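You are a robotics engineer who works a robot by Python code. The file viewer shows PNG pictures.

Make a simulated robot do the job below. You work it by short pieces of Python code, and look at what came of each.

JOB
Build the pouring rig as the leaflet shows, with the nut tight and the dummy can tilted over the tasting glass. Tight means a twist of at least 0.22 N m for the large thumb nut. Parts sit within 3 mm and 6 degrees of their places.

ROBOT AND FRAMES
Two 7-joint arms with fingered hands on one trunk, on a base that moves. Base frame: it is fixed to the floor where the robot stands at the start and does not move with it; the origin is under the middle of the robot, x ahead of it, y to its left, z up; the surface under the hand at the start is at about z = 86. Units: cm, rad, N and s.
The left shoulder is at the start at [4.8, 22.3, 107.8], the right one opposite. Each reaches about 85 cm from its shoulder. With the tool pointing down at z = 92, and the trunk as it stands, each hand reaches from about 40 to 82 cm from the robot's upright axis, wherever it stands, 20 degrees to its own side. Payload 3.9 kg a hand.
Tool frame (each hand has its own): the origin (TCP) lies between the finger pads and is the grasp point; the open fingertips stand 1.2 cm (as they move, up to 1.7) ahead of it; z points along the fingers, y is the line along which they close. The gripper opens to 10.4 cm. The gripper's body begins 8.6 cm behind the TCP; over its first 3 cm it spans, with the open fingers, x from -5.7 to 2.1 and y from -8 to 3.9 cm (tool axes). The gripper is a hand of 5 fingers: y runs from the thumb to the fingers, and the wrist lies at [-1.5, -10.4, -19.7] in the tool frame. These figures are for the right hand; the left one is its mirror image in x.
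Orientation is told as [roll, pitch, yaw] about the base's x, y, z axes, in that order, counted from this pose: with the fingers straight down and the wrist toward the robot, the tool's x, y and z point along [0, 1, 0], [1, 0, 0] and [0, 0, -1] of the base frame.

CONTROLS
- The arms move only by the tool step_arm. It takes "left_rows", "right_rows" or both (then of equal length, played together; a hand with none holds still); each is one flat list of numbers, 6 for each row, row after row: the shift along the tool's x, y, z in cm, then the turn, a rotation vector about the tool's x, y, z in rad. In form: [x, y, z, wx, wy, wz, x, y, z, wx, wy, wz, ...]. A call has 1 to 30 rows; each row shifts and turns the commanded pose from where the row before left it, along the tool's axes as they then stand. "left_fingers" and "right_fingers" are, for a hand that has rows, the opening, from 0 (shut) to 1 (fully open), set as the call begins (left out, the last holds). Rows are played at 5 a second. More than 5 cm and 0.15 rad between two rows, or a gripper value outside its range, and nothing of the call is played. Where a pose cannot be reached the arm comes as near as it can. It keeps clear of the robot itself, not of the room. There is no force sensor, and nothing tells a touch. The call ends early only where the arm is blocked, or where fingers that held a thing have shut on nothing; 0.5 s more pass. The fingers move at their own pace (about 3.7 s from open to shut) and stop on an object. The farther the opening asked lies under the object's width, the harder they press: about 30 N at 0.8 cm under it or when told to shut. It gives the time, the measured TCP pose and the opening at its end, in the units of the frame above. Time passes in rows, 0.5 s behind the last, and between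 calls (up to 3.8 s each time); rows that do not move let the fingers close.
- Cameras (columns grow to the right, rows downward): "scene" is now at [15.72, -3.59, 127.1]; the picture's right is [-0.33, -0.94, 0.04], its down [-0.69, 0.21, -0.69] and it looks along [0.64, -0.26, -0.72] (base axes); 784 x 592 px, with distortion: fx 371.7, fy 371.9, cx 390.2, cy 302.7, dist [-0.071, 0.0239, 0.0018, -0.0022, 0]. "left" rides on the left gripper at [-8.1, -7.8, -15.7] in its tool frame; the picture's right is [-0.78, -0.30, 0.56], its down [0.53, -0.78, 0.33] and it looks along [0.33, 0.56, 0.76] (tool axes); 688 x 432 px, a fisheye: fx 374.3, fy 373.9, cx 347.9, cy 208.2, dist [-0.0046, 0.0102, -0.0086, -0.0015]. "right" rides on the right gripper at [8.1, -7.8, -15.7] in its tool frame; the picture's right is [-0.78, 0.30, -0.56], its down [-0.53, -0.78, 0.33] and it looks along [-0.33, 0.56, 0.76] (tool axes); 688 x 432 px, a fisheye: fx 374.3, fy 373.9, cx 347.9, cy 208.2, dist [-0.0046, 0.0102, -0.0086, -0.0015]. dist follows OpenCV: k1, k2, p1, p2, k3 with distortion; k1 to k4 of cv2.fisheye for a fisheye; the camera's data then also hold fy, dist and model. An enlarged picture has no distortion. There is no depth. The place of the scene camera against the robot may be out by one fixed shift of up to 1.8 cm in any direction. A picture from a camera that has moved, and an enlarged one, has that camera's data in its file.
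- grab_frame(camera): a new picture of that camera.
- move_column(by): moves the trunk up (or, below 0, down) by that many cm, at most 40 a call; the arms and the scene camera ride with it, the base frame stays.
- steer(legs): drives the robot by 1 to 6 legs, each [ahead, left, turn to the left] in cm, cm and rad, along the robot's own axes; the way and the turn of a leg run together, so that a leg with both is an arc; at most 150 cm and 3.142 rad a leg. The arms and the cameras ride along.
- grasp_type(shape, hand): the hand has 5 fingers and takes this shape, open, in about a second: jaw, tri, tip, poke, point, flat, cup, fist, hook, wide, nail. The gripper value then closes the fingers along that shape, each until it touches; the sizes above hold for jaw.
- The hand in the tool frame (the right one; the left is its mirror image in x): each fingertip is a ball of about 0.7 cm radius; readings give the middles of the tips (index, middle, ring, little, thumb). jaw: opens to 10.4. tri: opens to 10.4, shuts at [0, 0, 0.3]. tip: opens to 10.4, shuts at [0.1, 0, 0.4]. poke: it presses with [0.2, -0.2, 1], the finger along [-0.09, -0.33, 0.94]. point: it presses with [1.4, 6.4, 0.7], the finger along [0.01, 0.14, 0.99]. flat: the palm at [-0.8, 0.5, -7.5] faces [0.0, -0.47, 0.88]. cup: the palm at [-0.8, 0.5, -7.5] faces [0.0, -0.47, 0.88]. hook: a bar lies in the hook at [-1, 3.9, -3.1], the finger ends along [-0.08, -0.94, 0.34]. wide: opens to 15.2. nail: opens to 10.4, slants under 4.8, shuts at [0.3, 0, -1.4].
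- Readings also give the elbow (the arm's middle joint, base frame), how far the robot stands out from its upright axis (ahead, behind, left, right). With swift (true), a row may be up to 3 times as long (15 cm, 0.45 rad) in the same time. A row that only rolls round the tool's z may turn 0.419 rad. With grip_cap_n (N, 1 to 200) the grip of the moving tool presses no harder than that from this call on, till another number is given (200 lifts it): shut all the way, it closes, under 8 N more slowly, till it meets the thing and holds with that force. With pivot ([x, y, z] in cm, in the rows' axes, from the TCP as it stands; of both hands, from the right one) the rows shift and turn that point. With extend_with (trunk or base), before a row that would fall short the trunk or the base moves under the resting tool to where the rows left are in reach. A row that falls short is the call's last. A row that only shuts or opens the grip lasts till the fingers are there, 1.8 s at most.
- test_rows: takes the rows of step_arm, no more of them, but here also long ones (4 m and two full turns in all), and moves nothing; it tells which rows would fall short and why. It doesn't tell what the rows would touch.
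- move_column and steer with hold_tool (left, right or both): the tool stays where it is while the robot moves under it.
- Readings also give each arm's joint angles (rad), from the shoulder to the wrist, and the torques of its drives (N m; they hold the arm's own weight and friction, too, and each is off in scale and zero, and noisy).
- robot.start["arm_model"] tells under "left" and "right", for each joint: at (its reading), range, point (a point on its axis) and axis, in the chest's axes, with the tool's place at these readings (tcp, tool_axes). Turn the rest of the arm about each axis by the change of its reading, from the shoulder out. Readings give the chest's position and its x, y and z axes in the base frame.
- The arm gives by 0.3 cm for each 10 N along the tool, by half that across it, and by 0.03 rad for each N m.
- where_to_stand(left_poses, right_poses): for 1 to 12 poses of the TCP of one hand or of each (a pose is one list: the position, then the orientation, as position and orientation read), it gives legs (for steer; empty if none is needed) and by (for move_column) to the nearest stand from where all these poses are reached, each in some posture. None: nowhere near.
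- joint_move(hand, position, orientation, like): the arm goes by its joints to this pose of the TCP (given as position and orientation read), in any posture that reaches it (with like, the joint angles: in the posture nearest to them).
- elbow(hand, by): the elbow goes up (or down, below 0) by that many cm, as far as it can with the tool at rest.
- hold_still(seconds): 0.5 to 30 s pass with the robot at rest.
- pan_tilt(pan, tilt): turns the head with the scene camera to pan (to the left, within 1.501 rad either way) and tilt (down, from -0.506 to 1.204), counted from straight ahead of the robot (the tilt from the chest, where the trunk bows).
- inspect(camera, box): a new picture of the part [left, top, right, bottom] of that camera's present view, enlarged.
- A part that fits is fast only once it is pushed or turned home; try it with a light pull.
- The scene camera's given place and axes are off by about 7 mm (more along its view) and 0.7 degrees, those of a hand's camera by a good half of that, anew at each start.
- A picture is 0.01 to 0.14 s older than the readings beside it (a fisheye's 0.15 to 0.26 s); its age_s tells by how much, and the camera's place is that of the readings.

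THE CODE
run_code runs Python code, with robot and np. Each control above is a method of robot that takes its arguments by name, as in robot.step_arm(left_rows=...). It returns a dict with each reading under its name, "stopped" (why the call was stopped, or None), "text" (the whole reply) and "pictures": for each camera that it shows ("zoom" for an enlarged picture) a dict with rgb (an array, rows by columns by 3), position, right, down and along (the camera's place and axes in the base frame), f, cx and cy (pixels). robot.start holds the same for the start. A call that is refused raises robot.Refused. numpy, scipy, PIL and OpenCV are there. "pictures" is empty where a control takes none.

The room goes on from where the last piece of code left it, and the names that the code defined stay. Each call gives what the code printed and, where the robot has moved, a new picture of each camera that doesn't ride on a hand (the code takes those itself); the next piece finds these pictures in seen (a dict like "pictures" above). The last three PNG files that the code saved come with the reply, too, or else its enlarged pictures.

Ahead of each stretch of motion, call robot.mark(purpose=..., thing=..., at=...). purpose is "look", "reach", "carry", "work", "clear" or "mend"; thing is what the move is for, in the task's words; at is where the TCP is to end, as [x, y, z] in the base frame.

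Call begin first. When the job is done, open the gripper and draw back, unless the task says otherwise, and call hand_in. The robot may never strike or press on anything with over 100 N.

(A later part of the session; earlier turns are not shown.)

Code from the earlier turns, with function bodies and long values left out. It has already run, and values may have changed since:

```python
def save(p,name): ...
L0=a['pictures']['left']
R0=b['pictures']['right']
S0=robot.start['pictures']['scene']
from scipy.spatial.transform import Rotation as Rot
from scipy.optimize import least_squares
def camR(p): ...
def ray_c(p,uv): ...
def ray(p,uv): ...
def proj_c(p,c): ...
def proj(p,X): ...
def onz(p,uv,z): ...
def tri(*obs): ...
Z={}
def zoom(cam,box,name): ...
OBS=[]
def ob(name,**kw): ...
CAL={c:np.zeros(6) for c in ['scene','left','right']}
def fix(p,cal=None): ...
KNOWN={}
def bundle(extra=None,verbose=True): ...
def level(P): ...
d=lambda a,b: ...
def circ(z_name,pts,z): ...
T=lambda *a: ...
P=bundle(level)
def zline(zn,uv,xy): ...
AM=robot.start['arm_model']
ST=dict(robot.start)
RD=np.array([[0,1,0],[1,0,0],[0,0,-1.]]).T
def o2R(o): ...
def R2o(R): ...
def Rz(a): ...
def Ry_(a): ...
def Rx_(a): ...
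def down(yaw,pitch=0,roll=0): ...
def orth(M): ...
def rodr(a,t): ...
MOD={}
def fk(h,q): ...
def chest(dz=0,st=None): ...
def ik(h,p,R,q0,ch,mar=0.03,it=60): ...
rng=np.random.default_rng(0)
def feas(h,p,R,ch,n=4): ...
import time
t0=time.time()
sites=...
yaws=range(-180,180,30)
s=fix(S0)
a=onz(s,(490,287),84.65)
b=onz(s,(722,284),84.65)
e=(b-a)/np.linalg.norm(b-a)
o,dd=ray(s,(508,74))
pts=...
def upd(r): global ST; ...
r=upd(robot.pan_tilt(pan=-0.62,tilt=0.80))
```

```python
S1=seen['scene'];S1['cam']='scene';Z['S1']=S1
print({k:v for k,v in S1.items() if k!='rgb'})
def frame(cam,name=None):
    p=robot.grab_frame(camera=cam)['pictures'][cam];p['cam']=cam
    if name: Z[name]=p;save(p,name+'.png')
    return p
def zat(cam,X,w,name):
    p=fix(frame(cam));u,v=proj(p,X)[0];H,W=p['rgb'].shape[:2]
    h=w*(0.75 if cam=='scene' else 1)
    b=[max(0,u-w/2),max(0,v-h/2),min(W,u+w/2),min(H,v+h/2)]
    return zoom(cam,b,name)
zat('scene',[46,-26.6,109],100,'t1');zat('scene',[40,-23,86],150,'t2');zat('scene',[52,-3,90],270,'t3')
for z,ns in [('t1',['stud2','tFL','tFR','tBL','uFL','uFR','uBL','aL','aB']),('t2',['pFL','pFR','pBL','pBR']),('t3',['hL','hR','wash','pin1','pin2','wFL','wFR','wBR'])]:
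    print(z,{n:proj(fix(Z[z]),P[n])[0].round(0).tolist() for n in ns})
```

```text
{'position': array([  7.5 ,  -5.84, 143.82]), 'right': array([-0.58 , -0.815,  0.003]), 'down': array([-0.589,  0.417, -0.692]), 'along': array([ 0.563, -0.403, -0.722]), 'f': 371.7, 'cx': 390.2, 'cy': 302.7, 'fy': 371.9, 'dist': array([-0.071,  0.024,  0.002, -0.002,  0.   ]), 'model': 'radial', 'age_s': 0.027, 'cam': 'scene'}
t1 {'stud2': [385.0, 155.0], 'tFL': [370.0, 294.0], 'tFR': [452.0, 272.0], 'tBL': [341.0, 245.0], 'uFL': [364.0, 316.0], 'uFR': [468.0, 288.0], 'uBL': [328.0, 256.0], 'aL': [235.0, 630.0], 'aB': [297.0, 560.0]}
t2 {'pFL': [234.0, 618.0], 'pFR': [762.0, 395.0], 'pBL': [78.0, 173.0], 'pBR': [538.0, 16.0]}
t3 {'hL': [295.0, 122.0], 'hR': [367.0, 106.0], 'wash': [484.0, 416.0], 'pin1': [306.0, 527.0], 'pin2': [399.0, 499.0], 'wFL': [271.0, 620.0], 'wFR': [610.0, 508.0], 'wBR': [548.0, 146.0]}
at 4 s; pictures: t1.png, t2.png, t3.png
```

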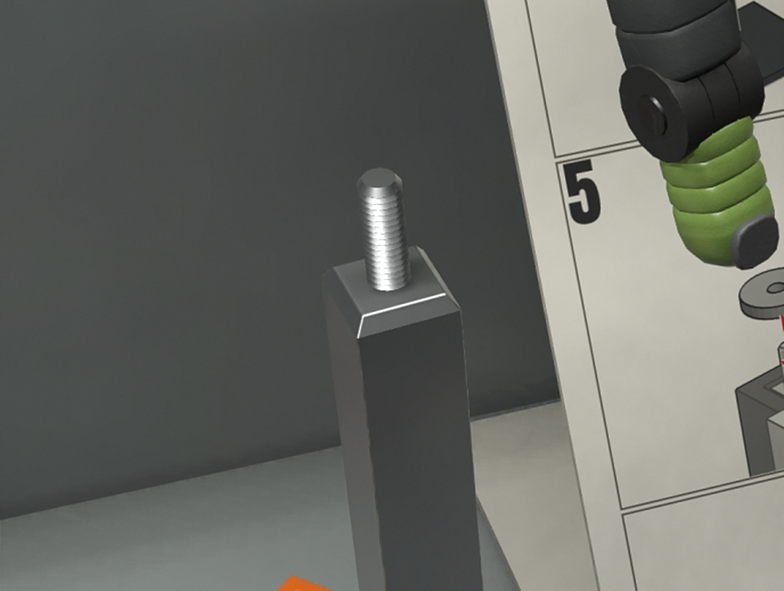

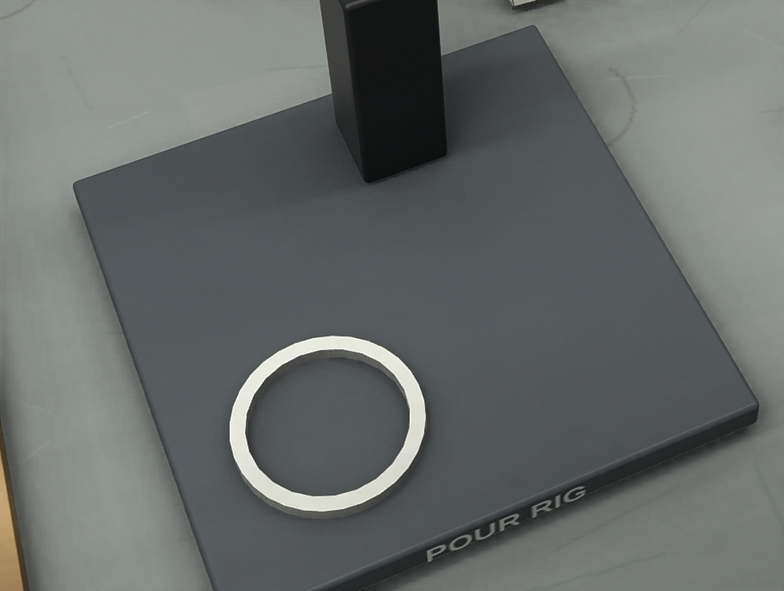

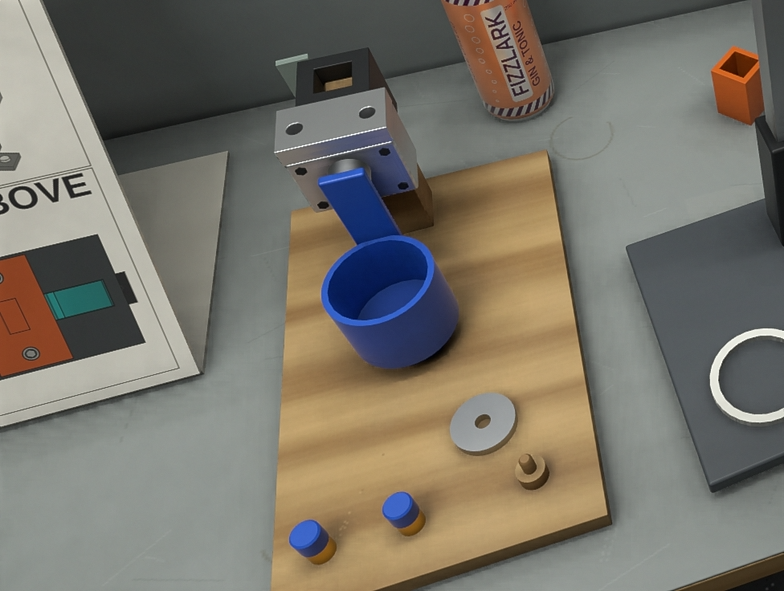

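```python
ob('t1',stud2=(379,178),tFL=(363,316),tFR=(445,294),tBL=(333,268),uFL=(357,338),uFR=(461,310),aB=(293,576))
ob('t2',pBL=(74,183),pBR=(535,26),pFR=(758,403))
ob('t3',hL=(294.5,129),hR=(366.5,112.5),wash=(482.5,421),pin1=(305,532),pin2=(398,504),wFR=(609,514),wBR=(547,151),pFL=(711,484),pBL=(627,247),aL=(712,69))
SH=np.zeros(3);VW={}
def vkey(p): return (p['cam'],)+tuple(np.round(p['position'],2))+tuple(np.round(p['along'],3))
def fix(p):
    c=CAL[p['cam']]+VW.get(vkey(p),0)
    R=camR(p);q=dict(p);q['position']=p['position']+R@c[:3]+(SH if p['cam']=='scene' else 0)
    R2=R@Rot.from_rotvec(c[3:]).as_matrix();q['right'],q['down'],q['along']=R2.T
    return q
def bundle(extra=None,verbose=True):
    global SH
    names=sorted({k for _,k,_ in OBS})
    names=[n for n in names if len({vkey(Z[z]) for z,k,_ in OBS if k==n})>1 or n in KNOWN]
    X0=[KNOWN[n][0] if n in KNOWN else tri(*[(fix(Z[z]),uv) for z,k,uv in OBS if k==n])[0] for n in names]
    cams=['scene','left','right']
    O=[(z,k,uv) for z,k,uv in OBS if k in names]
    views=sorted({vkey(Z[z]) for z,k,uv in O});nv=len(views)
    dirs=np.array([ray_c(Z[z],uv) for z,k,uv in O]);Rs=np.array([camR(Z[z]) for z,k,uv in O]);Ps=np.array([Z[z]['position'] for z,k,uv in O])
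    sg=np.array([max(0.0005,1.5/Z[z]['f']) for z,k,uv in O])[:,None]
    ci=np.array([cams.index(Z[z]['cam']) for z,k,uv in O]);ni=np.array([names.index(k) for z,k,uv in O]);vi=np.array([views.index(vkey(Z[z])) for z,k,uv in O])
    n0=21+6*nv
    def res(x,raw=False):
        C=x[:18].reshape(3,6);sh=x[18:21];V=x[21:n0].reshape(-1,6);X=x[n0:].reshape(-1,3)
        CC=C[ci]+V[vi]
        dR=Rot.from_rotvec(CC[:,3:]).as_matrix()
        c=np.einsum('nji,nj->ni',Rs,X[ni]-Ps-(ci==0)[:,None]*sh)-CC[:,:3]
        c=np.einsum('nji,nj->ni',dR,c);dist=np.linalg.norm(c,axis=1,keepdims=True);e=(c/dist-dirs)
        if raw: return e*dist
        r=[(e/sg).ravel(),C[0]/[.4,.4,.6,.009,.009,.009],sh/0.9,C[1]/[.25,.25,.35,.005,.005,.005],C[2]/[.25,.25,.35,.005,.005,.005],(V/[.04,.04,.04,.001,.001,.001]).ravel()]
        P=dict(zip(names,X))
        for n in KNOWN:
            if n in P: r.append((P[n]-KNOWN[n][0])/KNOWN[n][1])
        if extra: r.append(extra(P))
        return np.concatenate(r)
    s=least_squares(res,np.r_[np.concatenate([CAL[c] for c in cams]),SH,np.concatenate([VW.get(v,np.zeros(6)) for v in views]),np.ravel(X0)],loss='soft_l1',f_scale=2,x_scale='jac',max_nfev=40)
    for i,c in enumerate(cams): CAL[c]=s.x[6*i:6*i+6]
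    SH=s.x[18:21]
    for i,v in enumerate(views): VW[v]=s.x[21+6*i:27+6*i]
    P=dict(zip(names,s.x[n0:].reshape(-1,3)))
    e=np.linalg.norm(res(s.x,True),axis=1)
    if verbose:
        sd=np.sqrt(np.diag(np.linalg.pinv(s.jac.T@s.jac)))
        for i,c in enumerate(cams): print(c,CAL[c][:3],np.degrees(CAL[c][3:]),'sd',sd[6*i:6*i+3])
        print('shift',SH,'max view',np.abs(s.x[21:n0].reshape(-1,6)).max(0))
        print('rms %.3f'%np.sqrt((e**2).mean()),'worst',[(O[i][0],O[i][1],round(float(e[i]),2)) for i in np.argsort(-e)[:5]])
    return P
def level(P):
    r=[]
    for g in [['wBL','wBR','wFL','wFR'],['pBL','pBR','pFL','pFR'],['bBL','bBR','bFL','bFR','hL','hR'],['aFb','aLb','cFb','cLb'],['aL','aB','aR','aF','cL','cB','cR']]:
        z=np.array([P[n][2] for n in g]);r+=list((z-z.mean())/0.03)
    return np.array(r)
P=bundle(level)
for n in ['stud2','tFL','hL','wash','aL','aFb','cL','cFb','pFL','wFL','nut']: print(n,P[n])

# ---- motion helpers
from scipy.spatial.transform import Slerp
def pose(h,st=None):
    st=st or ST;return np.array(st[h+'_position'],float),o2R(st[h+'_orientation'])
CMD={h:pose(h) for h in ['left','right']}
def path(start,wps,v=3.5,w=0.13,blend=4.0,ease=True):
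    pts=[start]+[(np.array(p,float),R) for p,R in wps]
    PP=[];QQ=[]
    for (p0,R0_),(p1,R1_) in zip(pts[:-1],pts[1:]):
        rv=Rot.from_matrix(R0_.T@R1_).as_rotvec();n=max(1,int(np.ceil(20*max(np.linalg.norm(p1-p0)/v,np.linalg.norm(rv)/w))))
        for t in np.arange(n)/n: PP.append(p0+t*(p1-p0));QQ.append(R0_@Rot.from_rotvec(rv*t).as_matrix())
    PP.append(pts[-1][0]);QQ.append(pts[-1][1]);PP=np.array(PP);QQ=np.array(QQ);N=len(PP)-1
    k=int(20*blend/v) if len(wps)>1 else 0
    n=int(np.ceil(N/20))
    if ease and n>=2:
        wt=np.r_[0.4,np.ones(n-1),0.5,0.2];s=np.cumsum(wt)/wt.sum()
    else: s=np.arange(1,n+1)/n
    out=[]
    for t in s:
        i=int(round(t*N));kk=min(k,i,N-i)
        out.append((PP[i-kk:i+kk+1].mean(0),orth(QQ[i-kk:i+kk+1].mean(0))))
    return out
def rows_of(start,poses):
    p,R=start;rows=[]
    for p1,R1_ in poses:
        rows+=list(R.T@(p1-p))+list(Rot.from_matrix(R.T@R1_).as_rotvec());p,R=p1,R1_
    return [float(x) for x in rows]
def status(h):
    p,R=pose(h);c=CMD[h]
    print(h,'t',ST['t'],'p',p,'o',np.degrees(ST[h+'_orientation']).round(1),'err',p-c[0],np.degrees(Rot.from_matrix(R@c[1].T).as_rotvec()).round(2),'grip',ST[h+'_grip_width'],'\n   q',ST[h+'_joint angles'],'tq',ST[h+'_joint torques'],'elbow',ST[h+'_elbow'])
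def play(h,poses,fingers=None,quiet=False,**kw):
    for i in range(0,len(poses),30):
        ch=poses[i:i+30];a={h+'_rows':rows_of(CMD[h],ch)}
        if fingers is not None and i==0: a[h+'_fingers']=float(fingers)
        r=upd(robot.step_arm(**a,**kw));CMD[h]=ch[-1]
        if r['stopped']:
            print('STOPPED',r['text']);status(h);CMD[h]=pose(h);raise RuntimeError('stopped')
    if not quiet: status(h)
    return r
def go(h,wps,fingers=None,v=3.5,w=0.13,blend=4.0,ease=True,**kw): return play(h,path(CMD[h],wps,v,w,blend,ease),fingers,**kw)
def grip(h,f,n=1,**kw): return play(h,[CMD[h]]*n,f,**kw)
def test(h,poses):
    if len(poses)>30: poses=[poses[int(i)] for i in np.linspace(0,len(poses)-1,30)]
    print(robot.test_rows(**{h+'_rows':rows_of(CMD[h],poses)})['text'])
# ---- obstacles as sphere clouds
def seg(a,b,r,step=1.0):
    a=np.array(a,float);b=np.array(b,float);n=int(np.linalg.norm(b-a)/step)+2
    return np.c_[np.linspace(a,b,n),np.full(n,r)]
def quad(a,b,c,d_,r=0.2):
    return np.vstack([seg(np.array(a)+(np.array(d_)-a)*t,np.array(b)+(np.array(c)-b)*t,r,1.5) for t in np.linspace(0,1,21)])
OB=dict(post=np.vstack([seg((46,-26.6,86),(46,-26.6,109),1.45),seg((46,-26.6,86),(46,-26.6,95),2.1),seg((46,-26.6,110),(46,-26.6,112),.45)]),
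 leaf=np.vstack([quad((49.6,-35,84.7),(38.6,-76.8,84.7),(53,-80.7,111.6),(63.7,-38.7,111.6)),quad((68.8,-40,84.7),(57.8,-81.8,84.7),(50,-79.8,105),(60.5,-37.9,105))]),
 leaf2=np.vstack([quad((58.3,9.4,84.7),(70,51,84.7),(84,46,111.6),(72.4,5,111.6)),quad((76.5,3.9,84.7),(88,45,84.7),(81,47,105),(69,6,105))]),
 wall=quad((82.8+7,8.7+24,84.7),(70-7,-35.4-24,84.7),(70-7,-35.4-24,140),(82.8+7,8.7+24,140)),
 glass=seg((27.1,-42.4,86),(27.1,-42.4,92),3.5),can=seg((69.8,-16,86),(69.8,-16,96),3.0),
 head=np.vstack([seg((58.7,-2.6,95),(58.7,-2.6,97.7),2.5),seg((57.8,-5.7,95),(57.8,-5.7,97.7),2.5),seg((61.8,-5.2,87),(61.8,-5.2,97.5),2.7),seg((52.2,-2.4,89),(52.2,-2.4,90),3.6)]),
 tray=quad((34.4,-65.5,87),(24.7,-63.8,87),(21,-79,87),(32,-81,87),1))
def handsph(h,p,R,op=6):
    s=1 if h=='right' else -1;y=op/2+.7
    S=np.vstack([seg((-1.5,-14.6,-25.3),(-1.5,-5.3,-12.9),3.4,2),[[8.4,-8.3,-16.4,2.4]],seg((8,-8,-16),(0,-6.5,-14.5),1.2),
      seg((0,-3,-11),(0,2.5,-8),2.4),seg((-3.5,-3,-11),(-3.5,2.5,-8),2.3),seg((0.3,-3,-9),(0.3,-y-.5,-3),1.5),seg((0,-y-.5,-3),(0,-y,0.2),.9)]+
      [seg((x,3,-7.5),(x,max(y+.5,3),-3.5+dz),1.0) for x,dz in[(0.8,0),(-1.1,0),(-2.8,0),(-4.6,-1)]]+[seg((x,max(y+.5,3),-3.5+dz),(x,y,.3+dz),.9) for x,dz in[(0.6,0),(-1.1,0),(-2.8,-.3),(-4.3,-1.7)]])
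    S[:,0]*=s;S[:,:3]=S[:,:3]@R.T+p;return S
def clear(h,poses,op=6,skip=(),q=None,show=True):
    q=np.array(ST[h+'_joint angles']) if q is None else q;worst={};ch=chest()
    for i,(p,R) in enumerate(poses):
        q,ok,pts=ik(h,p,R,q,ch)
        if not ok and show: print('ik fail',i,q)
        for part,S in [('hand',handsph(h,p,R,op)),('arm',seg(pts[3],pts[5],4.0,2))]:
            for n,O in OB.items():
                if n in skip: continue
                dd=(np.linalg.norm(S[:,None,:3]-O[None,:,:3],axis=2)-S[:,None,3]-O[None,:,3]).min()
                if dd<worst.get((n,part),(99,))[0]: worst[(n,part)]=(round(float(dd),1),i)
            dd=(S[:,2]-S[:,3]).min()-84.65
            if dd<worst.get(('table',part),(99,))[0]: worst[('table',part)]=(round(float(dd),1),i)
    if show: print({k:v for k,v in worst.items() if v[0]<7},'q',q,'elbow',pts[3])
    return q
cC=(P['cL']+P['cR'])/2;cA=np.mean([P[n] for n in ['aL','aB','aR','aF']],0);print(cC,cA,d('cR','cB'),d('cL','cB'),d('cFb','cLb'))
Rg=down(20.4,0,40);print(Rg)
ps=path(CMD['right'],[((41,-40,112),down(8,0,15)),((37.6,-44.2,95),Rg),((37.6,-44.2,88),Rg)]);clear('right',ps);test('right',ps)
```

```text
scene [0.165 0.013 0.552] [-0.828 -0.025 -0.114] sd [0.274 0.32  0.471]
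left [ 0.129 -0.037 -0.305] [-0.071 -0.077 -0.1  ] sd [0.215 0.201 0.258]
right [-0.127 -0.187 -0.073] [-0.153 -0.159  0.234] sd [0.204 0.216 0.258]
shift [ 0.112 -0.503 -1.037] max view [0.004 0.004 0.01  0.    0.    0.   ]
rms 0.035 worst [('r3', 'wFR', 0.14), ('r1', 'wBR', 0.13), ('t3', 'aL', 0.13), ('r3', 'pFR', 0.1), ('t3', 'pFL', 0.09)]
stud2 [ 45.906 -26.276 112.614]
tFL [ 45.281 -25.382 110.395]
hL [ 58.411  -2.341 100.142]
wash [43.702 -3.958 87.573]
aL [ 59.244 -27.478  89.948]
aFb [ 56.629 -28.837  85.527]
cL [ 38.62  -41.565  89.956]
cFb [ 35.833 -42.572  85.526]
pFL [ 33.249 -12.776  86.93 ]
wFL [39.601  8.783 86.886]
nut [55.86  23.296 87.152]
[ 37.726 -43.472  89.952] [ 58.622 -29.469  89.95 ] (np.float64(2.973), np.float64(20.4)) (np.float64(2.949), np.float64(-70.2)) (np.float64(2.947), np.float64(20.2))
[[-0.267  0.937 -0.224]
 [ 0.718  0.349  0.602]
 [ 0.643  0.    -0.766]]
ik fail 4 [ 2.695  1.641 -2.536  1.866 -1.366  1.066 -2.972]
ik fail 5 [ 2.65   1.708 -2.536  1.883 -1.375  1.048 -2.972]
ik fail 6 [ 2.594  1.758 -2.536  1.896 -1.375  1.02  -2.972]
ik fail 7 [ 2.536  1.797 -2.536  1.904 -1.37   0.99  -2.972]
ik fail 8 [ 2.464  1.813 -2.536  1.91  -1.361  0.941 -2.972]
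ik fail 9 [ 2.314  1.748 -2.536  1.914 -1.352  0.791 -2.972]
ik fail 10 [ 2.124  1.638 -2.536  1.905 -1.364  0.576 -2.972]
ik fail 11 [ 2.039  1.588 -2.536  1.895 -1.375  0.477 -2.972]
ik fail 12 [ 2.002  1.567 -2.536  1.889 -1.38   0.435 -2.972]
{('post', 'hand'): (3.6, 0), ('leaf', 'hand'): (2.6, 12), ('glass', 'hand'): (3.2, 12), ('table', 'hand'): (0.7, 12)} q [ 2.002  1.567 -2.536  1.889 -1.38   0.435 -2.972] elbow [  2.958 -55.152 123.621]
right hand would fall short: row 6, 7, 8, 9, 10, 11, 12, 13 (row 6: joint 7 at its end (1 is at the shoulder); short by 2.2 cm and 0.052 rad; another posture of the arm reaches the last pose; with extend_with the robot looks for a place from which the rows are in reach)
right fingertips at the last pose, as now bent (base frame): [[42.7, -41.5, 88.3], [43.2, -42.6, 87.1], [43.8, -44.1, 86.3], [44.4, -46.4, 86.8], [31.9, -46.1, 88.0]]
at 4 s; pictures: scene
```

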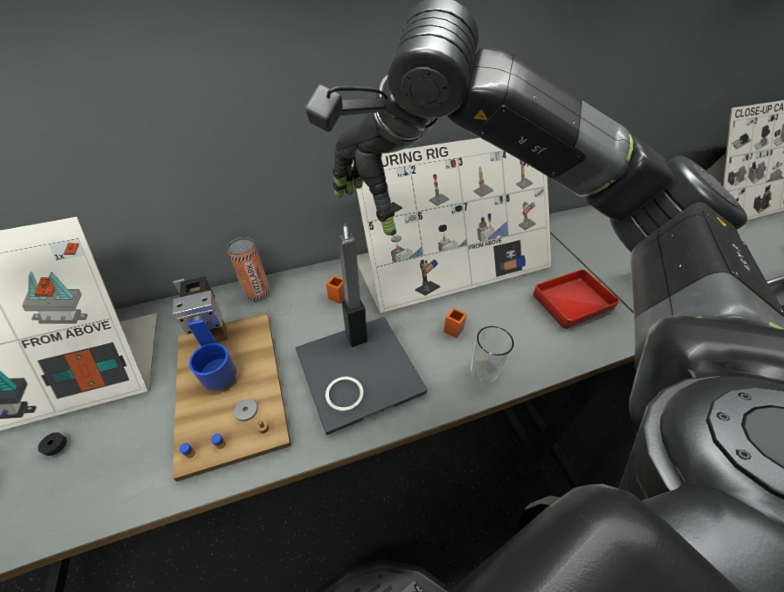

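```python
def level(P):
    r=[]
    for g in [['wBL','wBR','wFL','wFR'],['pBL','pBR','pFL','pFR'],['bBL','bBR','bFL','bFR','hL','hR'],['aFb','aLb','cFb','cLb'],['aL','aB','aR','aF','cL','cB','cR']]:
        z=np.array([P[n][2] for n in g]);r+=list((z-z.mean())/0.03)
    return np.array(r)
def fam(h,p,R,n=40,ch=None):
    m=MOD[h];out={1:[],-1:[]}
    for _ in range(n):
        s=rng.uniform(m['lo'],m['hi']);s[:4]=[1.3,1.0,-0.9,1.6]+rng.normal(0,.5,4)
        q,ok,pts=ik(h,p,R,s,ch or chest(),mar=0.05,it=40)
        if ok and -1.9<q[2]<-0.3: out[int(np.sign(q[5]))].append(q)
    for k,v in out.items():
        if v:
            v=sorted(v,key=lambda q:q[2]);print('   ',k,v[0].round(2),v[-1].round(2))
        else: print('   ',k,'none')
for n,p,R in [('C 20 lean40',(37.6,-44,88),down(20.4,0,40)),('C 20',(37.6,-44,88),down(20.4)),('post lean40',(46,-26.6,117),down(-10.7,0,40)),('postlow lean40',(46,-26.6,100),down(-10.7,0,40)),('A',(58.9,-30,88),down(-62.4,0,-20)),('Apost',(46,-26.6,117),down(-10.7,0,-20)),
 ('glass0',(27,-42.4,93),down(0)),('glass30',(27,-42.4,93),down(30)),('ring30',(37,-19,94),down(30)),('ring60',(37,-19,94),down(60)),('head74',(58.2,-4.2,98),down(73.8)),('head79',(42.3,-25.9,117),down(79.3)),('head-106',(58.2,-4.2,98),down(-106.2,0,20)),('wash',(43.7,-3.9,87),down(30)),('pin',(41.8,5.8,88),down(45)),('can',(69.8,-16,96),down(0)),('can2',(69.8,-16,96),down(10,0,20))]:
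    print(n);fam('right',p,R)
```

```text
C 20 lean40
    1 [ 1.19  1.34 -1.88  1.19 -0.22  0.97  2.09] [ 0.17  1.18 -0.38  1.19 -0.89  1.16  2.43]
    -1 [ 0.97  1.35 -1.59  1.19  2.81 -0.98 -0.99] [ 0.43  1.3  -0.86  1.19  2.53 -1.05 -0.84]
C 20
    1 none
    -1 [ 1.3   1.56 -1.85  1.83  1.48 -0.39 -0.1 ] [ 0.06  1.55 -0.6   1.83  1.47 -0.41 -0.1 ]
post lean40
    1 [ 1.77  1.41 -1.56  2.04 -1.58  0.83 -2.03] [ 0.97  1.33 -0.66  2.04 -1.67  1.01 -2.04]
    -1 [ 1.61  1.41 -1.39  2.04  1.55 -0.86  1.11] [ 0.74  1.2  -0.33  2.04  1.4  -1.17  1.07]
postlow lean40
    1 [ 1.36  1.39 -1.69  2.01 -2.02  0.4  -1.87] [ 0.33  1.23 -0.47  2.01 -1.98  0.69 -2.12]
    -1 [ 1.52  1.38 -1.87  2.01  1.11 -0.37  1.31] [ 0.71  1.35 -0.95  2.01  1.16 -0.53  1.14]
A
    1 [ 1.31  0.28 -1.66  0.72 -2.27  1.6  -1.62] [ 0.95  0.05 -0.33  0.72  2.71  1.7  -2.06]
    -1 [ 1.28  0.28 -1.58  0.72  0.8  -1.62  1.51] [ 1.21  0.27 -1.36  0.72  0.59 -1.67  1.45]
Apost
    1 [ 1.9   0.86 -1.59  2.   -2.01  1.79 -2.05] [ 1.64  0.84 -1.26  2.   -2.14  1.95 -2.15]
    -1 [ 2.13  0.84 -1.88  2.    1.24 -1.63  1.16] [ 1.63  0.84 -1.26  2.    1.   -1.96  1.  ]
glass0
    1 [ 0.67  1.92 -1.39  2.32 -2.65  0.43 -1.95] [-0.32  2.19 -0.77  2.32  2.57  0.46 -0.6 ]
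    -1 [ 1.2   1.92 -1.78  2.32  0.72 -0.54  0.85] [ 0.04  2.03 -0.95  2.32 -0.09 -0.37  1.92]
glass30
    1 [ 0.55  1.92 -1.26  2.13 -1.11  0.24  2.42] [-0.02  2.05 -0.9   2.14  0.57  0.14  0.86]
    -1 [ 1.2   1.9  -1.73  2.13  1.73 -0.46 -0.52] [-0.36  2.22 -0.76  2.13 -1.83 -0.37 -2.92]
ring30
    1 [ 1.16  1.17 -1.52  2.29 -2.37  0.92 -2.34] [ 0.68  1.1  -0.97  2.29 -2.35  1.08 -2.53]
    -1 [ 1.48  1.15 -1.89  2.29  0.74 -0.83  0.93] [ 0.45  1.   -0.68  2.29  0.79 -1.2   0.48]
ring60
    1 [ 0.76  1.12 -0.99  2.12 -1.82  0.95  2.95] [ 0.58  1.05 -0.76  2.12 -1.86  1.07  2.92]
    -1 [ 1.41  1.18 -1.76  2.12  1.4  -0.67 -0.1 ] [ 0.4   0.91 -0.49  2.12  1.22 -1.24 -0.29]
head74
    1 [ 1.49  0.36 -1.65  1.05 -1.15  0.93  2.37] [ 1.12  0.24 -0.82  1.05 -1.86  1.34  2.4 ]
    -1 [ 1.46  0.37 -1.59  1.05  1.94 -0.95 -0.76] [ 1.04  0.15 -0.6   1.05  1.09 -1.45 -0.79]
head79
    1 [ 1.96  1.12 -1.7   1.7  -0.91  1.32  2.33] [ 1.2   0.95 -0.63  1.7  -1.29  1.72  2.53]
    -1 [ 2.01  1.12 -1.76  1.7   2.25 -1.3  -0.83] [ 1.12  0.87 -0.48  1.7   1.77 -1.82 -0.59]
head-106
    1 [ 1.48 -0.22 -1.77  0.65 -2.03  1.87 -0.34] [ 1.43 -0.21 -1.63  0.65 -2.19  1.92 -0.36]
    -1 [ 1.52 -0.23 -1.89  0.65  1.25 -1.83  2.82] [ 1.39 -0.21 -1.5   0.65  0.8  -1.95  2.74]
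wash
    1 [ 1.36  0.55 -1.9   1.88 -2.55  0.89 -1.91] [ 0.73  0.52 -1.11  1.88 -2.65  1.2  -2.49]
    -1 [ 1.33  0.56 -1.87  1.88  0.6  -0.9   1.2 ] [ 0.31  0.13 -0.52  1.88  0.24 -1.42  0.08]
pin
    1 [ 1.27  0.35 -1.75  1.77 -2.43  0.9  -2.21] [ 0.6   0.2  -0.94  1.77 -2.68  1.31 -2.87]
    -1 [ 1.36  0.33 -1.86  1.77  0.72 -0.84  1.02] [ 0.54  0.15 -0.85  1.77  0.41 -1.35  0.18]
can
    1 [ 1.37  0.32 -1.42  0.85 -2.15  0.96 -2.49] [ 1.21  0.27 -1.02  0.85 -2.44  1.08 -2.62]
    -1 [ 1.54  0.31 -1.86  0.85  1.31 -0.79  0.75] [ 1.12  0.18 -0.7   0.85  0.47 -1.16  0.4 ]
can2
    1 none
    -1 [ 1.39  0.38 -1.54  0.67  1.79 -0.74  0.09] [ 1.12  0.23 -0.53  0.67  0.92 -1.05  0.  ]
at 4 s; pictures: none, as the robot has not moved
```

```python
def jpath(h,q0,q1,n=15):
    cp,cR=chest();out=[]
    for t in np.linspace(0,1,n):
        q=q0+(q1-q0)*t;x,R,pts,_=fk(h,q);out.append((cR@x+cp,cR@R))
    return out
Rg=down(20.4,0,36)
q0=np.array(ST['right_joint angles'])
for mid in [None,(41,-38,118)]:
  qa=q0 if mid is None else ik('right',mid,down(0),q0,chest())[0]
  for end in [(36,-46,104),(37,-45,99)]:
    q1,ok,pts=ik('right',end,Rg,[1.0,1.3,-1.1,1.5,2.4,-.9,-.7],chest());print(mid,end,ok,q1)
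    jp=jpath('right',qa,q1);print(np.array([p for p,R in jp[::2]]).round(0).tolist());clear('right',jp,op=10,q=qa)
```

```text
None (36, -46, 104) True [ 0.926  1.624 -1.135  1.471  2.514 -1.132 -0.593]
[[46.0, -29.0, 115.0], [42.0, -19.0, 117.0], [44.0, -17.0, 127.0], [53.0, -28.0, 134.0], [59.0, -45.0, 127.0], [56.0, -55.0, 112.0], [45.0, -53.0, 101.0], [36.0, -46.0, 104.0]]
{('post', 'hand'): (1.7, 1), ('leaf', 'hand'): (-0.0, 10), ('wall', 'hand'): (3.6, 9)} q [ 1.559  1.619 -1.73   1.471  2.466 -1.153 -0.564] elbow [  1.524 -55.213 124.268]
None (37, -45, 99) True [ 0.845  1.554 -1.165  1.438  2.539 -1.041 -0.677]
[[46.0, -29.0, 115.0], [41.0, -19.0, 116.0], [44.0, -17.0, 126.0], [53.0, -27.0, 131.0], [60.0, -43.0, 124.0], [57.0, -53.0, 108.0], [46.0, -52.0, 97.0], [37.0, -45.0, 99.0]]
{('post', 'hand'): (1.6, 1), ('leaf', 'hand'): (-0.9, 11), ('wall', 'hand'): (3.7, 9), ('glass', 'hand'): (4.9, 14)} q [ 1.69   1.553 -2.027  1.438  2.562 -1.032 -0.692] elbow [  3.581 -55.12  123.989]
(41, -38, 118) (36, -46, 104) True [ 0.926  1.624 -1.135  1.471  2.514 -1.132 -0.593]
[[41.0, -38.0, 118.0], [40.0, -26.0, 121.0], [43.0, -25.0, 132.0], [51.0, -36.0, 138.0], [56.0, -51.0, 130.0], [53.0, -59.0, 114.0], [44.0, -55.0, 103.0], [36.0, -46.0, 104.0]]
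{('post', 'hand'): (5.3, 2), ('leaf', 'hand'): (1.7, 11), ('wall', 'hand'): (4.3, 9)} q [ 0.535  1.641 -0.779  1.471  2.559 -1.114 -0.622] elbow [  1.913 -55.174 126.075]
(41, -38, 118) (37, -45, 99) True [ 0.845  1.554 -1.165  1.438  2.539 -1.041 -0.677]
[[41.0, -38.0, 118.0], [40.0, -26.0, 121.0], [43.0, -24.0, 131.0], [52.0, -35.0, 135.0], [58.0, -50.0, 127.0], [55.0, -57.0, 110.0], [45.0, -54.0, 98.0], [37.0, -45.0, 99.0]]
{('post', 'hand'): (4.4, 2), ('leaf', 'hand'): (-0.6, 11), ('wall', 'hand'): (3.9, 9), ('glass', 'hand'): (4.9, 14)} q [ 0.489  1.549 -0.798  1.438  2.525 -1.046 -0.668] elbow [  3.363 -55.118 123.35 ]
at 4 s; pictures: none, as the robot has not moved
```

```python
for mid,Rm in [((36,-43,108),down(10,-15,10)),((35,-44,106),down(10,-10,10)),((34,-44,108),down(5,-20,15)),((33,-44,106),down(5,-10,15))]:
  qa=clear('right',path(CMD['right'],[((43,-36,116),down(2,0,2)),(mid,Rm)]),op=10)
  for end,Re in [((35,-45,105),Rg),((35,-45,105),down(20,0,15))]:
    q1,ok,pts=ik('right',end,Re,[1.0,1.3,-1.1,1.5,2.4,-.9,-.7],chest());print('  ',mid,end,ok,q1)
    jp=jpath('right',qa,q1);print('  ',np.array([p for p,R in jp[::2]]).round(0).tolist());clear('right',jp,op=10,q=qa)
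  print()
```

```text
ik fail 5 [ 1.894  1.85  -1.77   2.126 -1.571  0.839 -2.972]
ik fail 6 [ 1.695  1.885 -1.657  2.155 -1.571  0.718 -2.972]
ik fail 7 [ 1.596  1.901 -1.605  2.167 -1.571  0.654 -2.972]
{('post', 'hand'): (5.2, 0)} q [ 1.596  1.901 -1.605  2.167 -1.571  0.654 -2.972] elbow [ -7.599 -54.031 124.339]
   (36, -43, 108) (35, -45, 105) True [ 0.936  1.67  -1.141  1.545  2.521 -1.108 -0.568]
   [[36.0, -42.0, 108.0], [40.0, -38.0, 116.0], [45.0, -43.0, 124.0], [48.0, -54.0, 124.0], [47.0, -64.0, 117.0], [42.0, -64.0, 106.0], [38.0, -56.0, 101.0], [35.0, -45.0, 105.0]]
{('leaf', 'hand'): (5.2, 10)} q [ 0.641  1.69  -0.89   1.545  2.577 -1.086 -0.606] elbow [  0.754 -55.109 127.22 ]
   (36, -43, 108) (35, -45, 105) True [ 1.013  1.776 -1.141  1.828  2.134 -0.891 -0.397]
   [[36.0, -42.0, 108.0], [39.0, -37.0, 115.0], [43.0, -39.0, 123.0], [46.0, -48.0, 126.0], [47.0, -56.0, 122.0], [44.0, -59.0, 113.0], [40.0, -55.0, 106.0], [35.0, -45.0, 105.0]]
{} q [ 0.587  1.844 -0.83   1.828  2.294 -0.788 -0.501] elbow [ -1.83  -54.335 131.533]

ik fail 6 [ 1.811  1.847 -1.738  2.114 -1.571  0.856 -2.972]
ik fail 7 [ 1.635  1.875 -1.64   2.136 -1.571  0.757 -2.972]
ik fail 8 [ 1.549  1.888 -1.595  2.144 -1.571  0.706 -2.972]
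{('post', 'hand'): (5.2, 0)} q [ 1.549  1.888 -1.595  2.144 -1.571  0.706 -2.972] elbow [ -7.184 -54.143 124.755]
   (35, -44, 106) (35, -45, 105) True [ 0.936  1.67  -1.141  1.545  2.521 -1.108 -0.568]
   [[35.0, -43.0, 106.0], [40.0, -38.0, 114.0], [45.0, -43.0, 122.0], [49.0, -54.0, 123.0], [47.0, -63.0, 116.0], [43.0, -64.0, 106.0], [38.0, -56.0, 101.0], [35.0, -45.0, 105.0]]
{('leaf', 'hand'): (4.9, 10)} q [ 0.617  1.692 -0.87   1.545  2.583 -1.083 -0.61 ] elbow [  0.784 -55.1   127.333]
   (35, -44, 106) (35, -45, 105) True [ 1.013  1.776 -1.141  1.828  2.134 -0.891 -0.397]
   [[35.0, -43.0, 106.0], [39.0, -37.0, 113.0], [43.0, -39.0, 122.0], [47.0, -47.0, 125.0], [47.0, -56.0, 121.0], [44.0, -59.0, 113.0], [40.0, -55.0, 106.0], [35.0, -45.0, 105.0]]
{} q [ 0.555  1.853 -0.809  1.828  2.312 -0.778 -0.514] elbow [ -1.729 -54.263 131.897]

ik fail 6 [ 1.949  1.982 -1.833  2.179 -1.571  0.766 -2.972]
ik fail 7 [ 1.648  1.971 -1.675  2.199 -1.526  0.569 -2.972]
ik fail 8 [ 1.648  1.979 -1.708  2.208 -1.534  0.524 -2.972]
{('post', 'hand'): (5.2, 0)} q [ 1.648  1.979 -1.708  2.208 -1.534  0.524 -2.972] elbow [-10.29  -52.423 117.884]
   (34, -44, 108) (35, -45, 105) True [ 0.936  1.67  -1.141  1.545  2.521 -1.108 -0.568]
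   [[36.0, -41.0, 108.0], [40.0, -39.0, 116.0], [44.0, -46.0, 123.0], [47.0, -57.0, 123.0], [45.0, -65.0, 115.0], [41.0, -64.0, 105.0], [37.0, -56.0, 101.0], [35.0, -45.0, 105.0]]
{('leaf', 'hand'): (5.9, 10)} q [ 0.663  1.688 -0.908  1.545  2.572 -1.088 -0.602] elbow [  0.728 -55.116 127.122]
   (34, -44, 108) (35, -45, 105) True [ 1.013  1.776 -1.141  1.828  2.134 -0.891 -0.397]
   [[36.0, -41.0, 108.0], [39.0, -38.0, 116.0], [42.0, -42.0, 123.0], [45.0, -50.0, 125.0], [45.0, -58.0, 120.0], [43.0, -60.0, 112.0], [39.0, -55.0, 105.0], [35.0, -45.0, 105.0]]
{} q [ 0.65   1.83  -0.872  1.828  2.262 -0.806 -0.48 ] elbow [ -1.999 -54.454 130.881]

ik fail 6 [ 2.137  1.959 -1.965  2.131 -1.571  0.976 -2.972]
ik fail 7 [ 2.058  1.99  -1.932  2.15  -1.571  0.922 -2.972]
ik fail 8 [ 1.83   1.948 -1.804  2.155 -1.519  0.792 -2.972]
{('post', 'hand'): (5.2, 0)} q [ 1.83   1.948 -1.804  2.155 -1.519  0.792 -2.972] elbow [ -8.223 -52.714 116.199]
   (33, -44, 106) (35, -45, 105) True [ 0.936  1.67  -1.141  1.545  2.521 -1.108 -0.568]
   [[34.0, -42.0, 106.0], [38.0, -38.0, 115.0], [44.0, -43.0, 124.0], [47.0, -55.0, 125.0], [47.0, -64.0, 118.0], [43.0, -64.0, 107.0], [38.0, -56.0, 101.0], [35.0, -45.0, 105.0]]
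{('leaf', 'hand'): (5.4, 10)} q [ 0.191  1.772 -0.563  1.545  2.745 -1.032 -0.723] elbow [  1.777 -54.709 130.301]
   (33, -44, 106) (35, -45, 105) True [ 1.013  1.776 -1.141  1.828  2.134 -0.891 -0.397]
   [[34.0, -42.0, 106.0], [37.0, -37.0, 115.0], [42.0, -39.0, 123.0], [45.0, -48.0, 127.0], [46.0, -57.0, 123.0], [44.0, -60.0, 114.0], [40.0, -55.0, 106.0], [35.0, -45.0, 105.0]]
{} q [-0.439  2.536 -0.707  1.828  0.866  0.798  1.302] elbow [ 13.753 -42.119 147.589]
at 4 s; pictures: none, as the robot has not moved
```

```python
mid,Rm=(34,-42,109),down(0,-5,0);end,Re=(35,-44,106),down(18,0,10)
ps=path(CMD['right'],[((43,-36,116),down(0)),(mid,Rm)])
qa=clear('right',ps,op=10);test('right',ps)
q1,ok,pts=ik('right',end,Re,[1.0,1.7,-1.2,1.8,2.1,-.9,-.4],chest());print(ok,q1)
jp=jpath('right',qa,q1);print('  ',np.array([p for p,R in jp[::2]]).round(0).tolist());clear('right',jp,op=10,q=qa)
robot.mark(purpose='reach',thing='first orange spacer sleeve',at=[37.7,-43.8,88.4])
play('right',ps)
```

```text
{('post', 'hand'): (5.2, 0)} q [ 1.022  1.921 -1.023  2.29  -1.797  0.815 -2.562] elbow [ -6.514 -53.753 130.532]
every row is in reach
right fingertips at the last pose, as now bent (base frame): [[39.7, -41.3, 109.3], [39.8, -43.0, 109.3], [39.7, -44.7, 109.7], [39.4, -46.1, 111.5], [28.0, -41.8, 108.4]]
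True [ 1.038  1.804 -1.119  1.94   1.966 -0.855 -0.228]
   [[34.0, -42.0, 109.0], [36.0, -33.0, 114.0], [40.0, -32.0, 122.0], [45.0, -39.0, 128.0], [47.0, -49.0, 126.0], [45.0, -54.0, 117.0], [41.0, -52.0, 109.0], [35.0, -44.0, 106.0]]
{} q [ 0.496  1.923 -0.746  1.94   2.199 -0.673 -0.375] elbow [ -2.313 -53.607 134.133]
right t 7.0 p [ 34.07 -41.78 109.12] o [-0.2 -5.   0.1] err [0.07 0.22 0.12] [-0.23  0.02  0.04] grip 10.38 
   q [1.035, 1.913, -1.018, 2.295, -1.799, 0.836, -2.559] tq [3.63, 5.93, 7.45, -2.18, -0.27, -0.67, -0.02] elbow [-6.36, -53.73, 130.53]
at 7 s; pictures: scene
```

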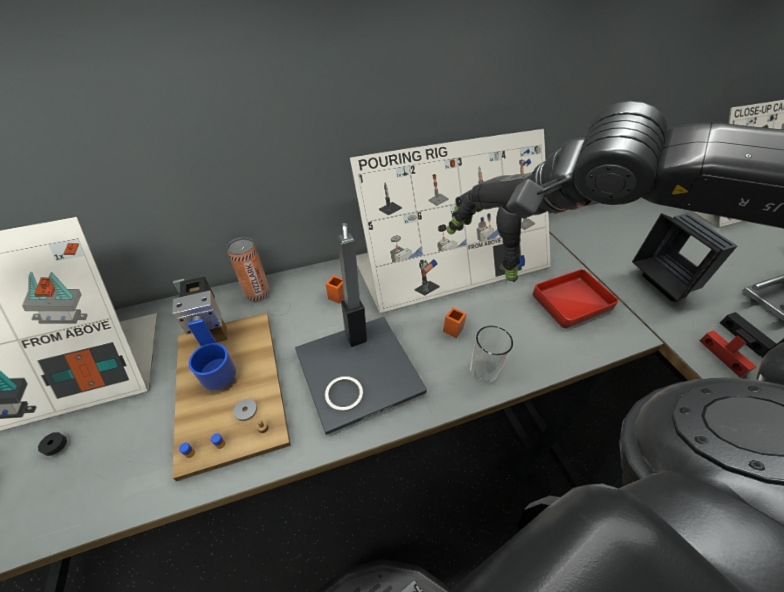

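```python
def pred(z,ns=None):
    p=fix(Z[z]);H,W=p['rgb'].shape[:2];o={}
    for n in (ns or P):
        u,v=proj(p,P[n])[0]
        if 0<u<W and 0<v<H and (P[n]-p['position'])@p['along']>0: o[n]=(int(u),int(v))
    print(z,o)
frame('right','R1')
zat('right',cC,90,'u1');zat('right',[50,-32,88],140,'u2');pred('u1');pred('u2')
```

```text
u1 {'cB': (470, 229), 'cFb': (146, 469), 'cL': (279, 202), 'cLb': (169, 272), 'cR': (458, 435)}
u2 {'aB': (518, 64), 'aF': (417, 112), 'aFb': (371, 200), 'aL': (418, 32), 'aLb': (373, 124), 'aR': (519, 142), 'pBR': (378, 484)}
at 7 s; pictures: R1.png, u1.png, u2.png
```

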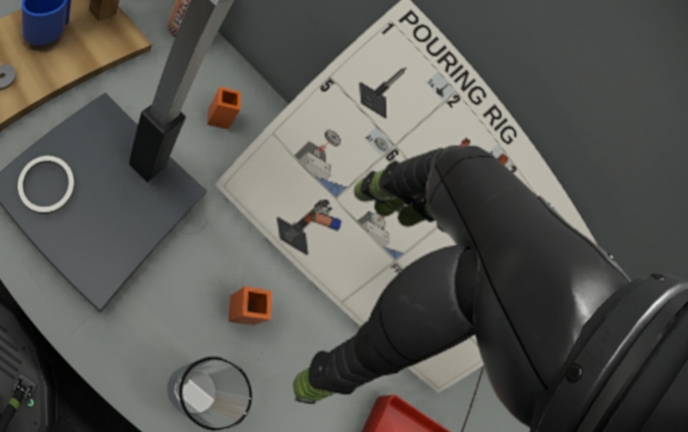

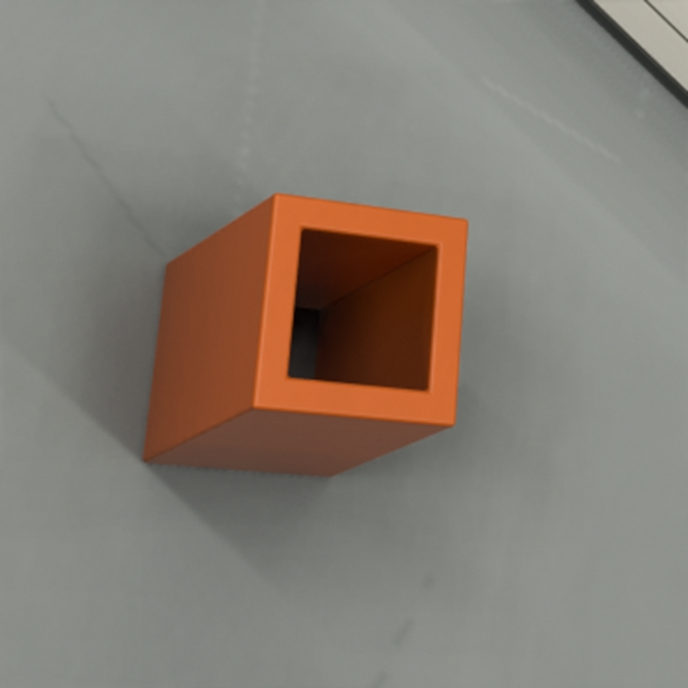

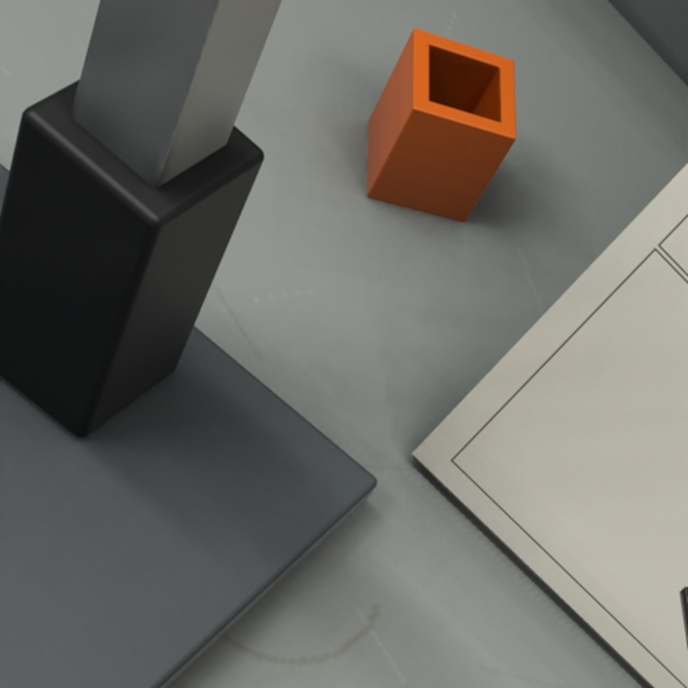

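```python
ob('u1',cL=(275,194),cB=(467,220),cR=(454,425),cF=(254,406),cFb=(143,460),cLb=(166,265))
ob('u2',aL=(414,30),aB=(515,62),aR=(516,139),aF=(413,109),aFb=(367,197),aLb=(369,122),pBR=(376,481))
P=bundle(level)
for n in ['stud2','aL','aFb','cL','cFb']: print(n,P[n])
r=upd(robot.joint_move(hand='right',position=list(map(float,end)),orientation=[float(x) for x in R2o(Re)],like=[float(x) for x in q1]));print(r['stopped'])
CMD['right']=(np.array(end,float),Re);status('right')
r=upd(robot.grasp_type(shape='tri',hand='right'));print(r['right_fingertips'])
frame('right','R2')
zat('right',cC,100,'u3');zat('right',[50,-32,88],140,'u4');pred('u3');pred('u4')
```

```text
scene [0.193 0.034 0.521] [-0.796 -0.08  -0.123] sd [0.269 0.317 0.461]
left [ 0.124 -0.061 -0.348] [-0.079 -0.095 -0.136] sd [0.212 0.199 0.255]
right [-0.121 -0.223 -0.11 ] [-0.119 -0.129  0.293] sd [0.204 0.218 0.253]
shift [ 0.245 -0.52  -1.035] max view [0.017 0.021 0.012 0.    0.001 0.001]
rms 0.034 worst [('r3', 'wFR', 0.14), ('r1', 'wBR', 0.13), ('t3', 'aL', 0.13), ('r3', 'pFR', 0.12), ('t3', 'pFL', 0.08)]
stud2 [ 45.924 -26.206 112.704]
aL [ 59.237 -27.387  90.119]
aFb [ 56.633 -28.734  85.719]
cL [ 38.683 -41.428  90.126]
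cFb [ 35.915 -42.421  85.717]
None
right t 12.3 p [ 35.   -43.98 106.09] o [10.1  0.3 17.9] err [0.   0.02 0.09] [ 0.03  0.37 -0.07] grip 10.38 
   q [1.061, 1.799, -1.133, 1.941, 1.953, -0.867, -0.216] tq [4.84, 6.21, 8.17, -1.57, 0.33, 0.61, 0.04] elbow [-3.39, -54.71, 128.4]
[[0.93, 5.77, 0.32], [-0.91, 5.93, 0.4], [-2.52, -0.77, -5.05], [-3.66, -0.85, -5.45], [-0.05, -5.8, 0.26]]
u3 {'cB': (480, 255), 'cF': (225, 366), 'cFb': (159, 421), 'cL': (301, 177), 'cLb': (230, 249), 'cR': (414, 445)}
u4 {'aB': (583, 71), 'aF': (458, 102), 'aFb': (412, 204), 'aL': (482, 26), 'aLb': (435, 131), 'aR': (563, 147), 'pBR': (331, 477)}
at 13 s; pictures: scene, R2.png, u3.png, u4.png
```

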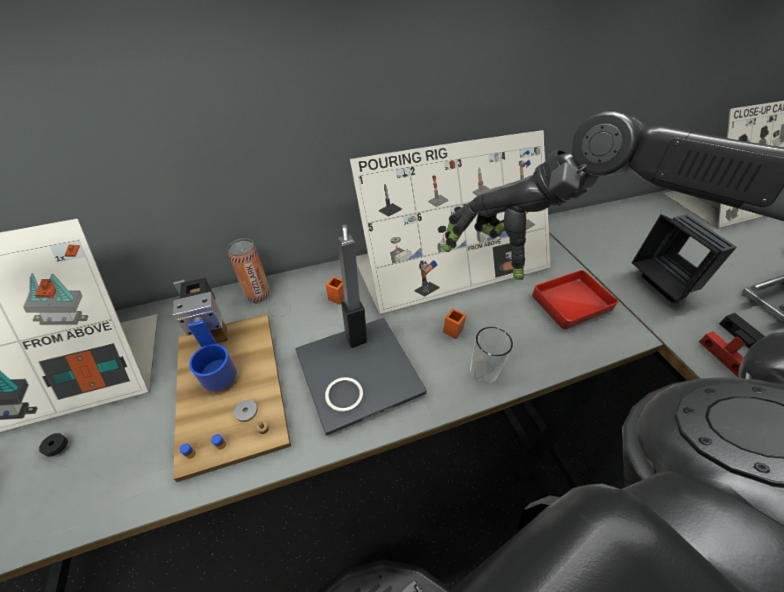

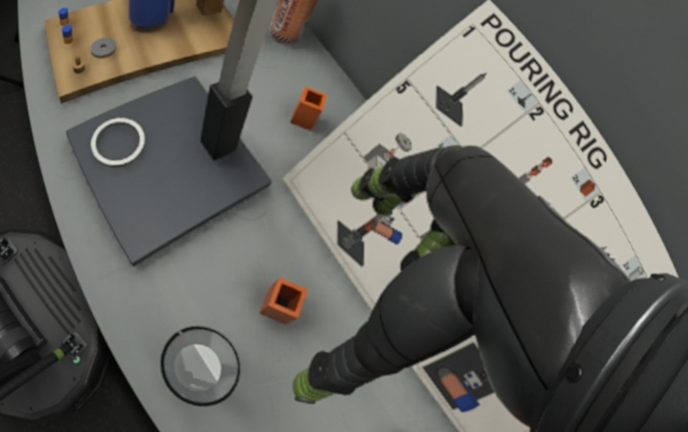

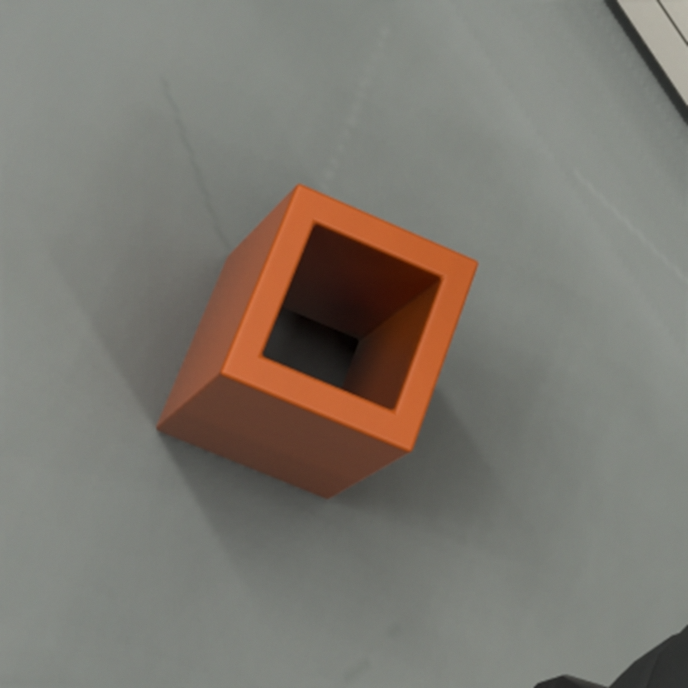

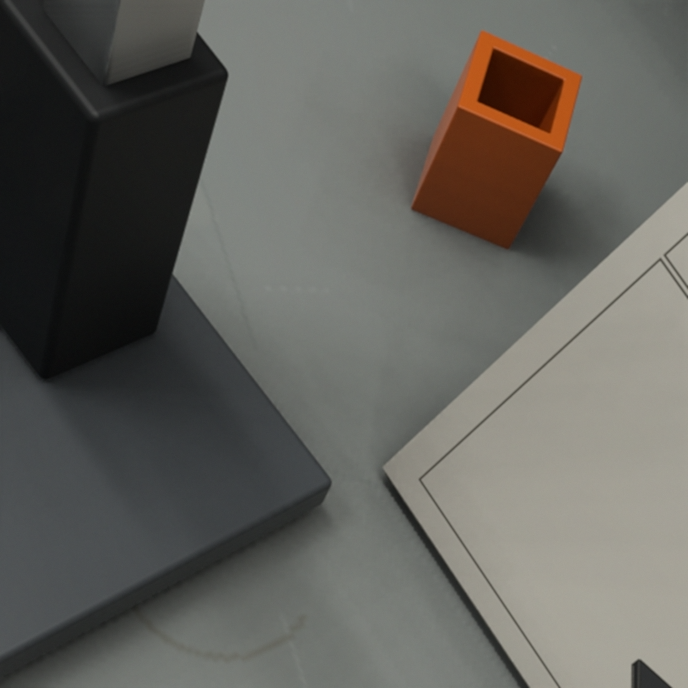

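```python
ob('u3',cL=(298,184),cB=(478,262),cR=(412,451),cF=(221,374),cFb=(156,428))
ob('u4',aL=(481,32),aB=(582,77),aR=(562,152),aF=(458,107),aFb=(412,209),pBR=(330,482))
P=bundle(level)
for n in ['stud2','aL','aFb','cL','cFb']: print(n,P[n])
print(ST['robot x, y, heading'],ST['chest position'],ST['chest axes'])
cC=np.mean([P[n] for n in ['cL','cB','cR','cF']],0);print(cC,d('cR','cB'),d('cL','cB'),d('cF','cL'),d('cF','cR'))
PIN=np.array([0,0,.33])
Rg=down(20.2,0,36);pg=cC+[0,0,-1.6]-Rg@PIN
ps=path(CMD['right'],[(pg+[0,-1,11],Rg),(pg+[0,0,4.5],Rg)]);clear('right',ps,op=6);test('right',ps+[(pg,Rg)])
play('right',ps,fingers=0.56);print(ST['right_fingertips'])
frame('right','R3');zat('right',cC-[0,0,1],150,'u5');pred('u5');zat('scene',cC+[0,0,2],130,'u6');pred('u6')
```

```text
scene [0.233 0.022 0.529] [-0.769 -0.085 -0.104] sd [0.269 0.316 0.459]
left [ 0.112 -0.067 -0.403] [-0.061 -0.114 -0.138] sd [0.202 0.185 0.21 ]
right [-0.083 -0.157 -0.159] [-0.072 -0.07   0.307] sd [0.155 0.19  0.186]
shift [ 0.156 -0.508 -1.012] max view [0.023 0.032 0.011 0.001 0.001 0.001]
rms 0.033 worst [('r3', 'wFR', 0.15), ('t3', 'aL', 0.13), ('r1', 'wBR', 0.13), ('r3', 'pFR', 0.12), ('t3', 'pFL', 0.08)]
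stud2 [ 45.881 -26.267 112.722]
aL [ 59.255 -27.467  90.084]
aFb [ 56.657 -28.822  85.668]
cL [ 38.648 -41.517  90.095]
cFb [ 35.879 -42.515  85.671]
[0.05, -0.01, 0.002] [-2.86, -0.15, 124.77] [[1.0, 0.0, -0.0048], [0.0, 1.0, 0.0014], [0.0048, -0.0014, 1.0]]
[ 37.762 -43.414  90.093] (np.float64(2.958), np.float64(20.1)) (np.float64(2.954), np.float64(-70.1)) (np.float64(2.955), np.float64(20.1)) (np.float64(2.959), np.float64(-70.2))
{('leaf', 'hand'): (5.2, 7), ('glass', 'hand'): (3.3, 7), ('table', 'hand'): (6.1, 7)} q [ 0.929  1.459 -1.384  1.377  2.601 -0.938 -0.79 ] elbow [  5.619 -54.71  121.68 ]
every row is in reach
right fingertips at the last pose, as now bent (base frame): [[43.0, -40.8, 89.0], [43.6, -42.0, 87.9], [38.8, -48.5, 91.3], [39.1, -49.8, 91.0], [32.3, -45.5, 88.6]]
right t 15.9 p [ 37.82 -43.47  93.22] o [36.   0.1 20.1] err [-0.009  0.126 -0.04 ] [-0.06  0.1  -0.09] grip 5.83 
   q [0.901, 1.47, -1.354, 1.398, 2.595, -0.929, -0.782] tq [7.8, 9.35, 7.46, -1.15, 0.77, -0.18, -0.05] elbow [5.58, -54.89, 121.78]
[[0.88, 3.54, 0.41], [-0.89, 3.6, 0.48], [-2.49, -0.65, -5.64], [-3.59, -0.77, -6.19], [-0.07, -3.62, 0.3]]
u5 {'cB': (473, 226), 'cF': (209, 362), 'cFb': (232, 455), 'cL': (278, 172), 'cLb': (290, 287), 'cR': (418, 426)}
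u6 {'cB': (362, 291), 'cF': (402, 390), 'cFb': (382, 477), 'cL': (317, 348), 'cLb': (302, 436), 'cR': (445, 330)}
at 16 s; pictures: scene, R3.png, u5.png, u6.png
```

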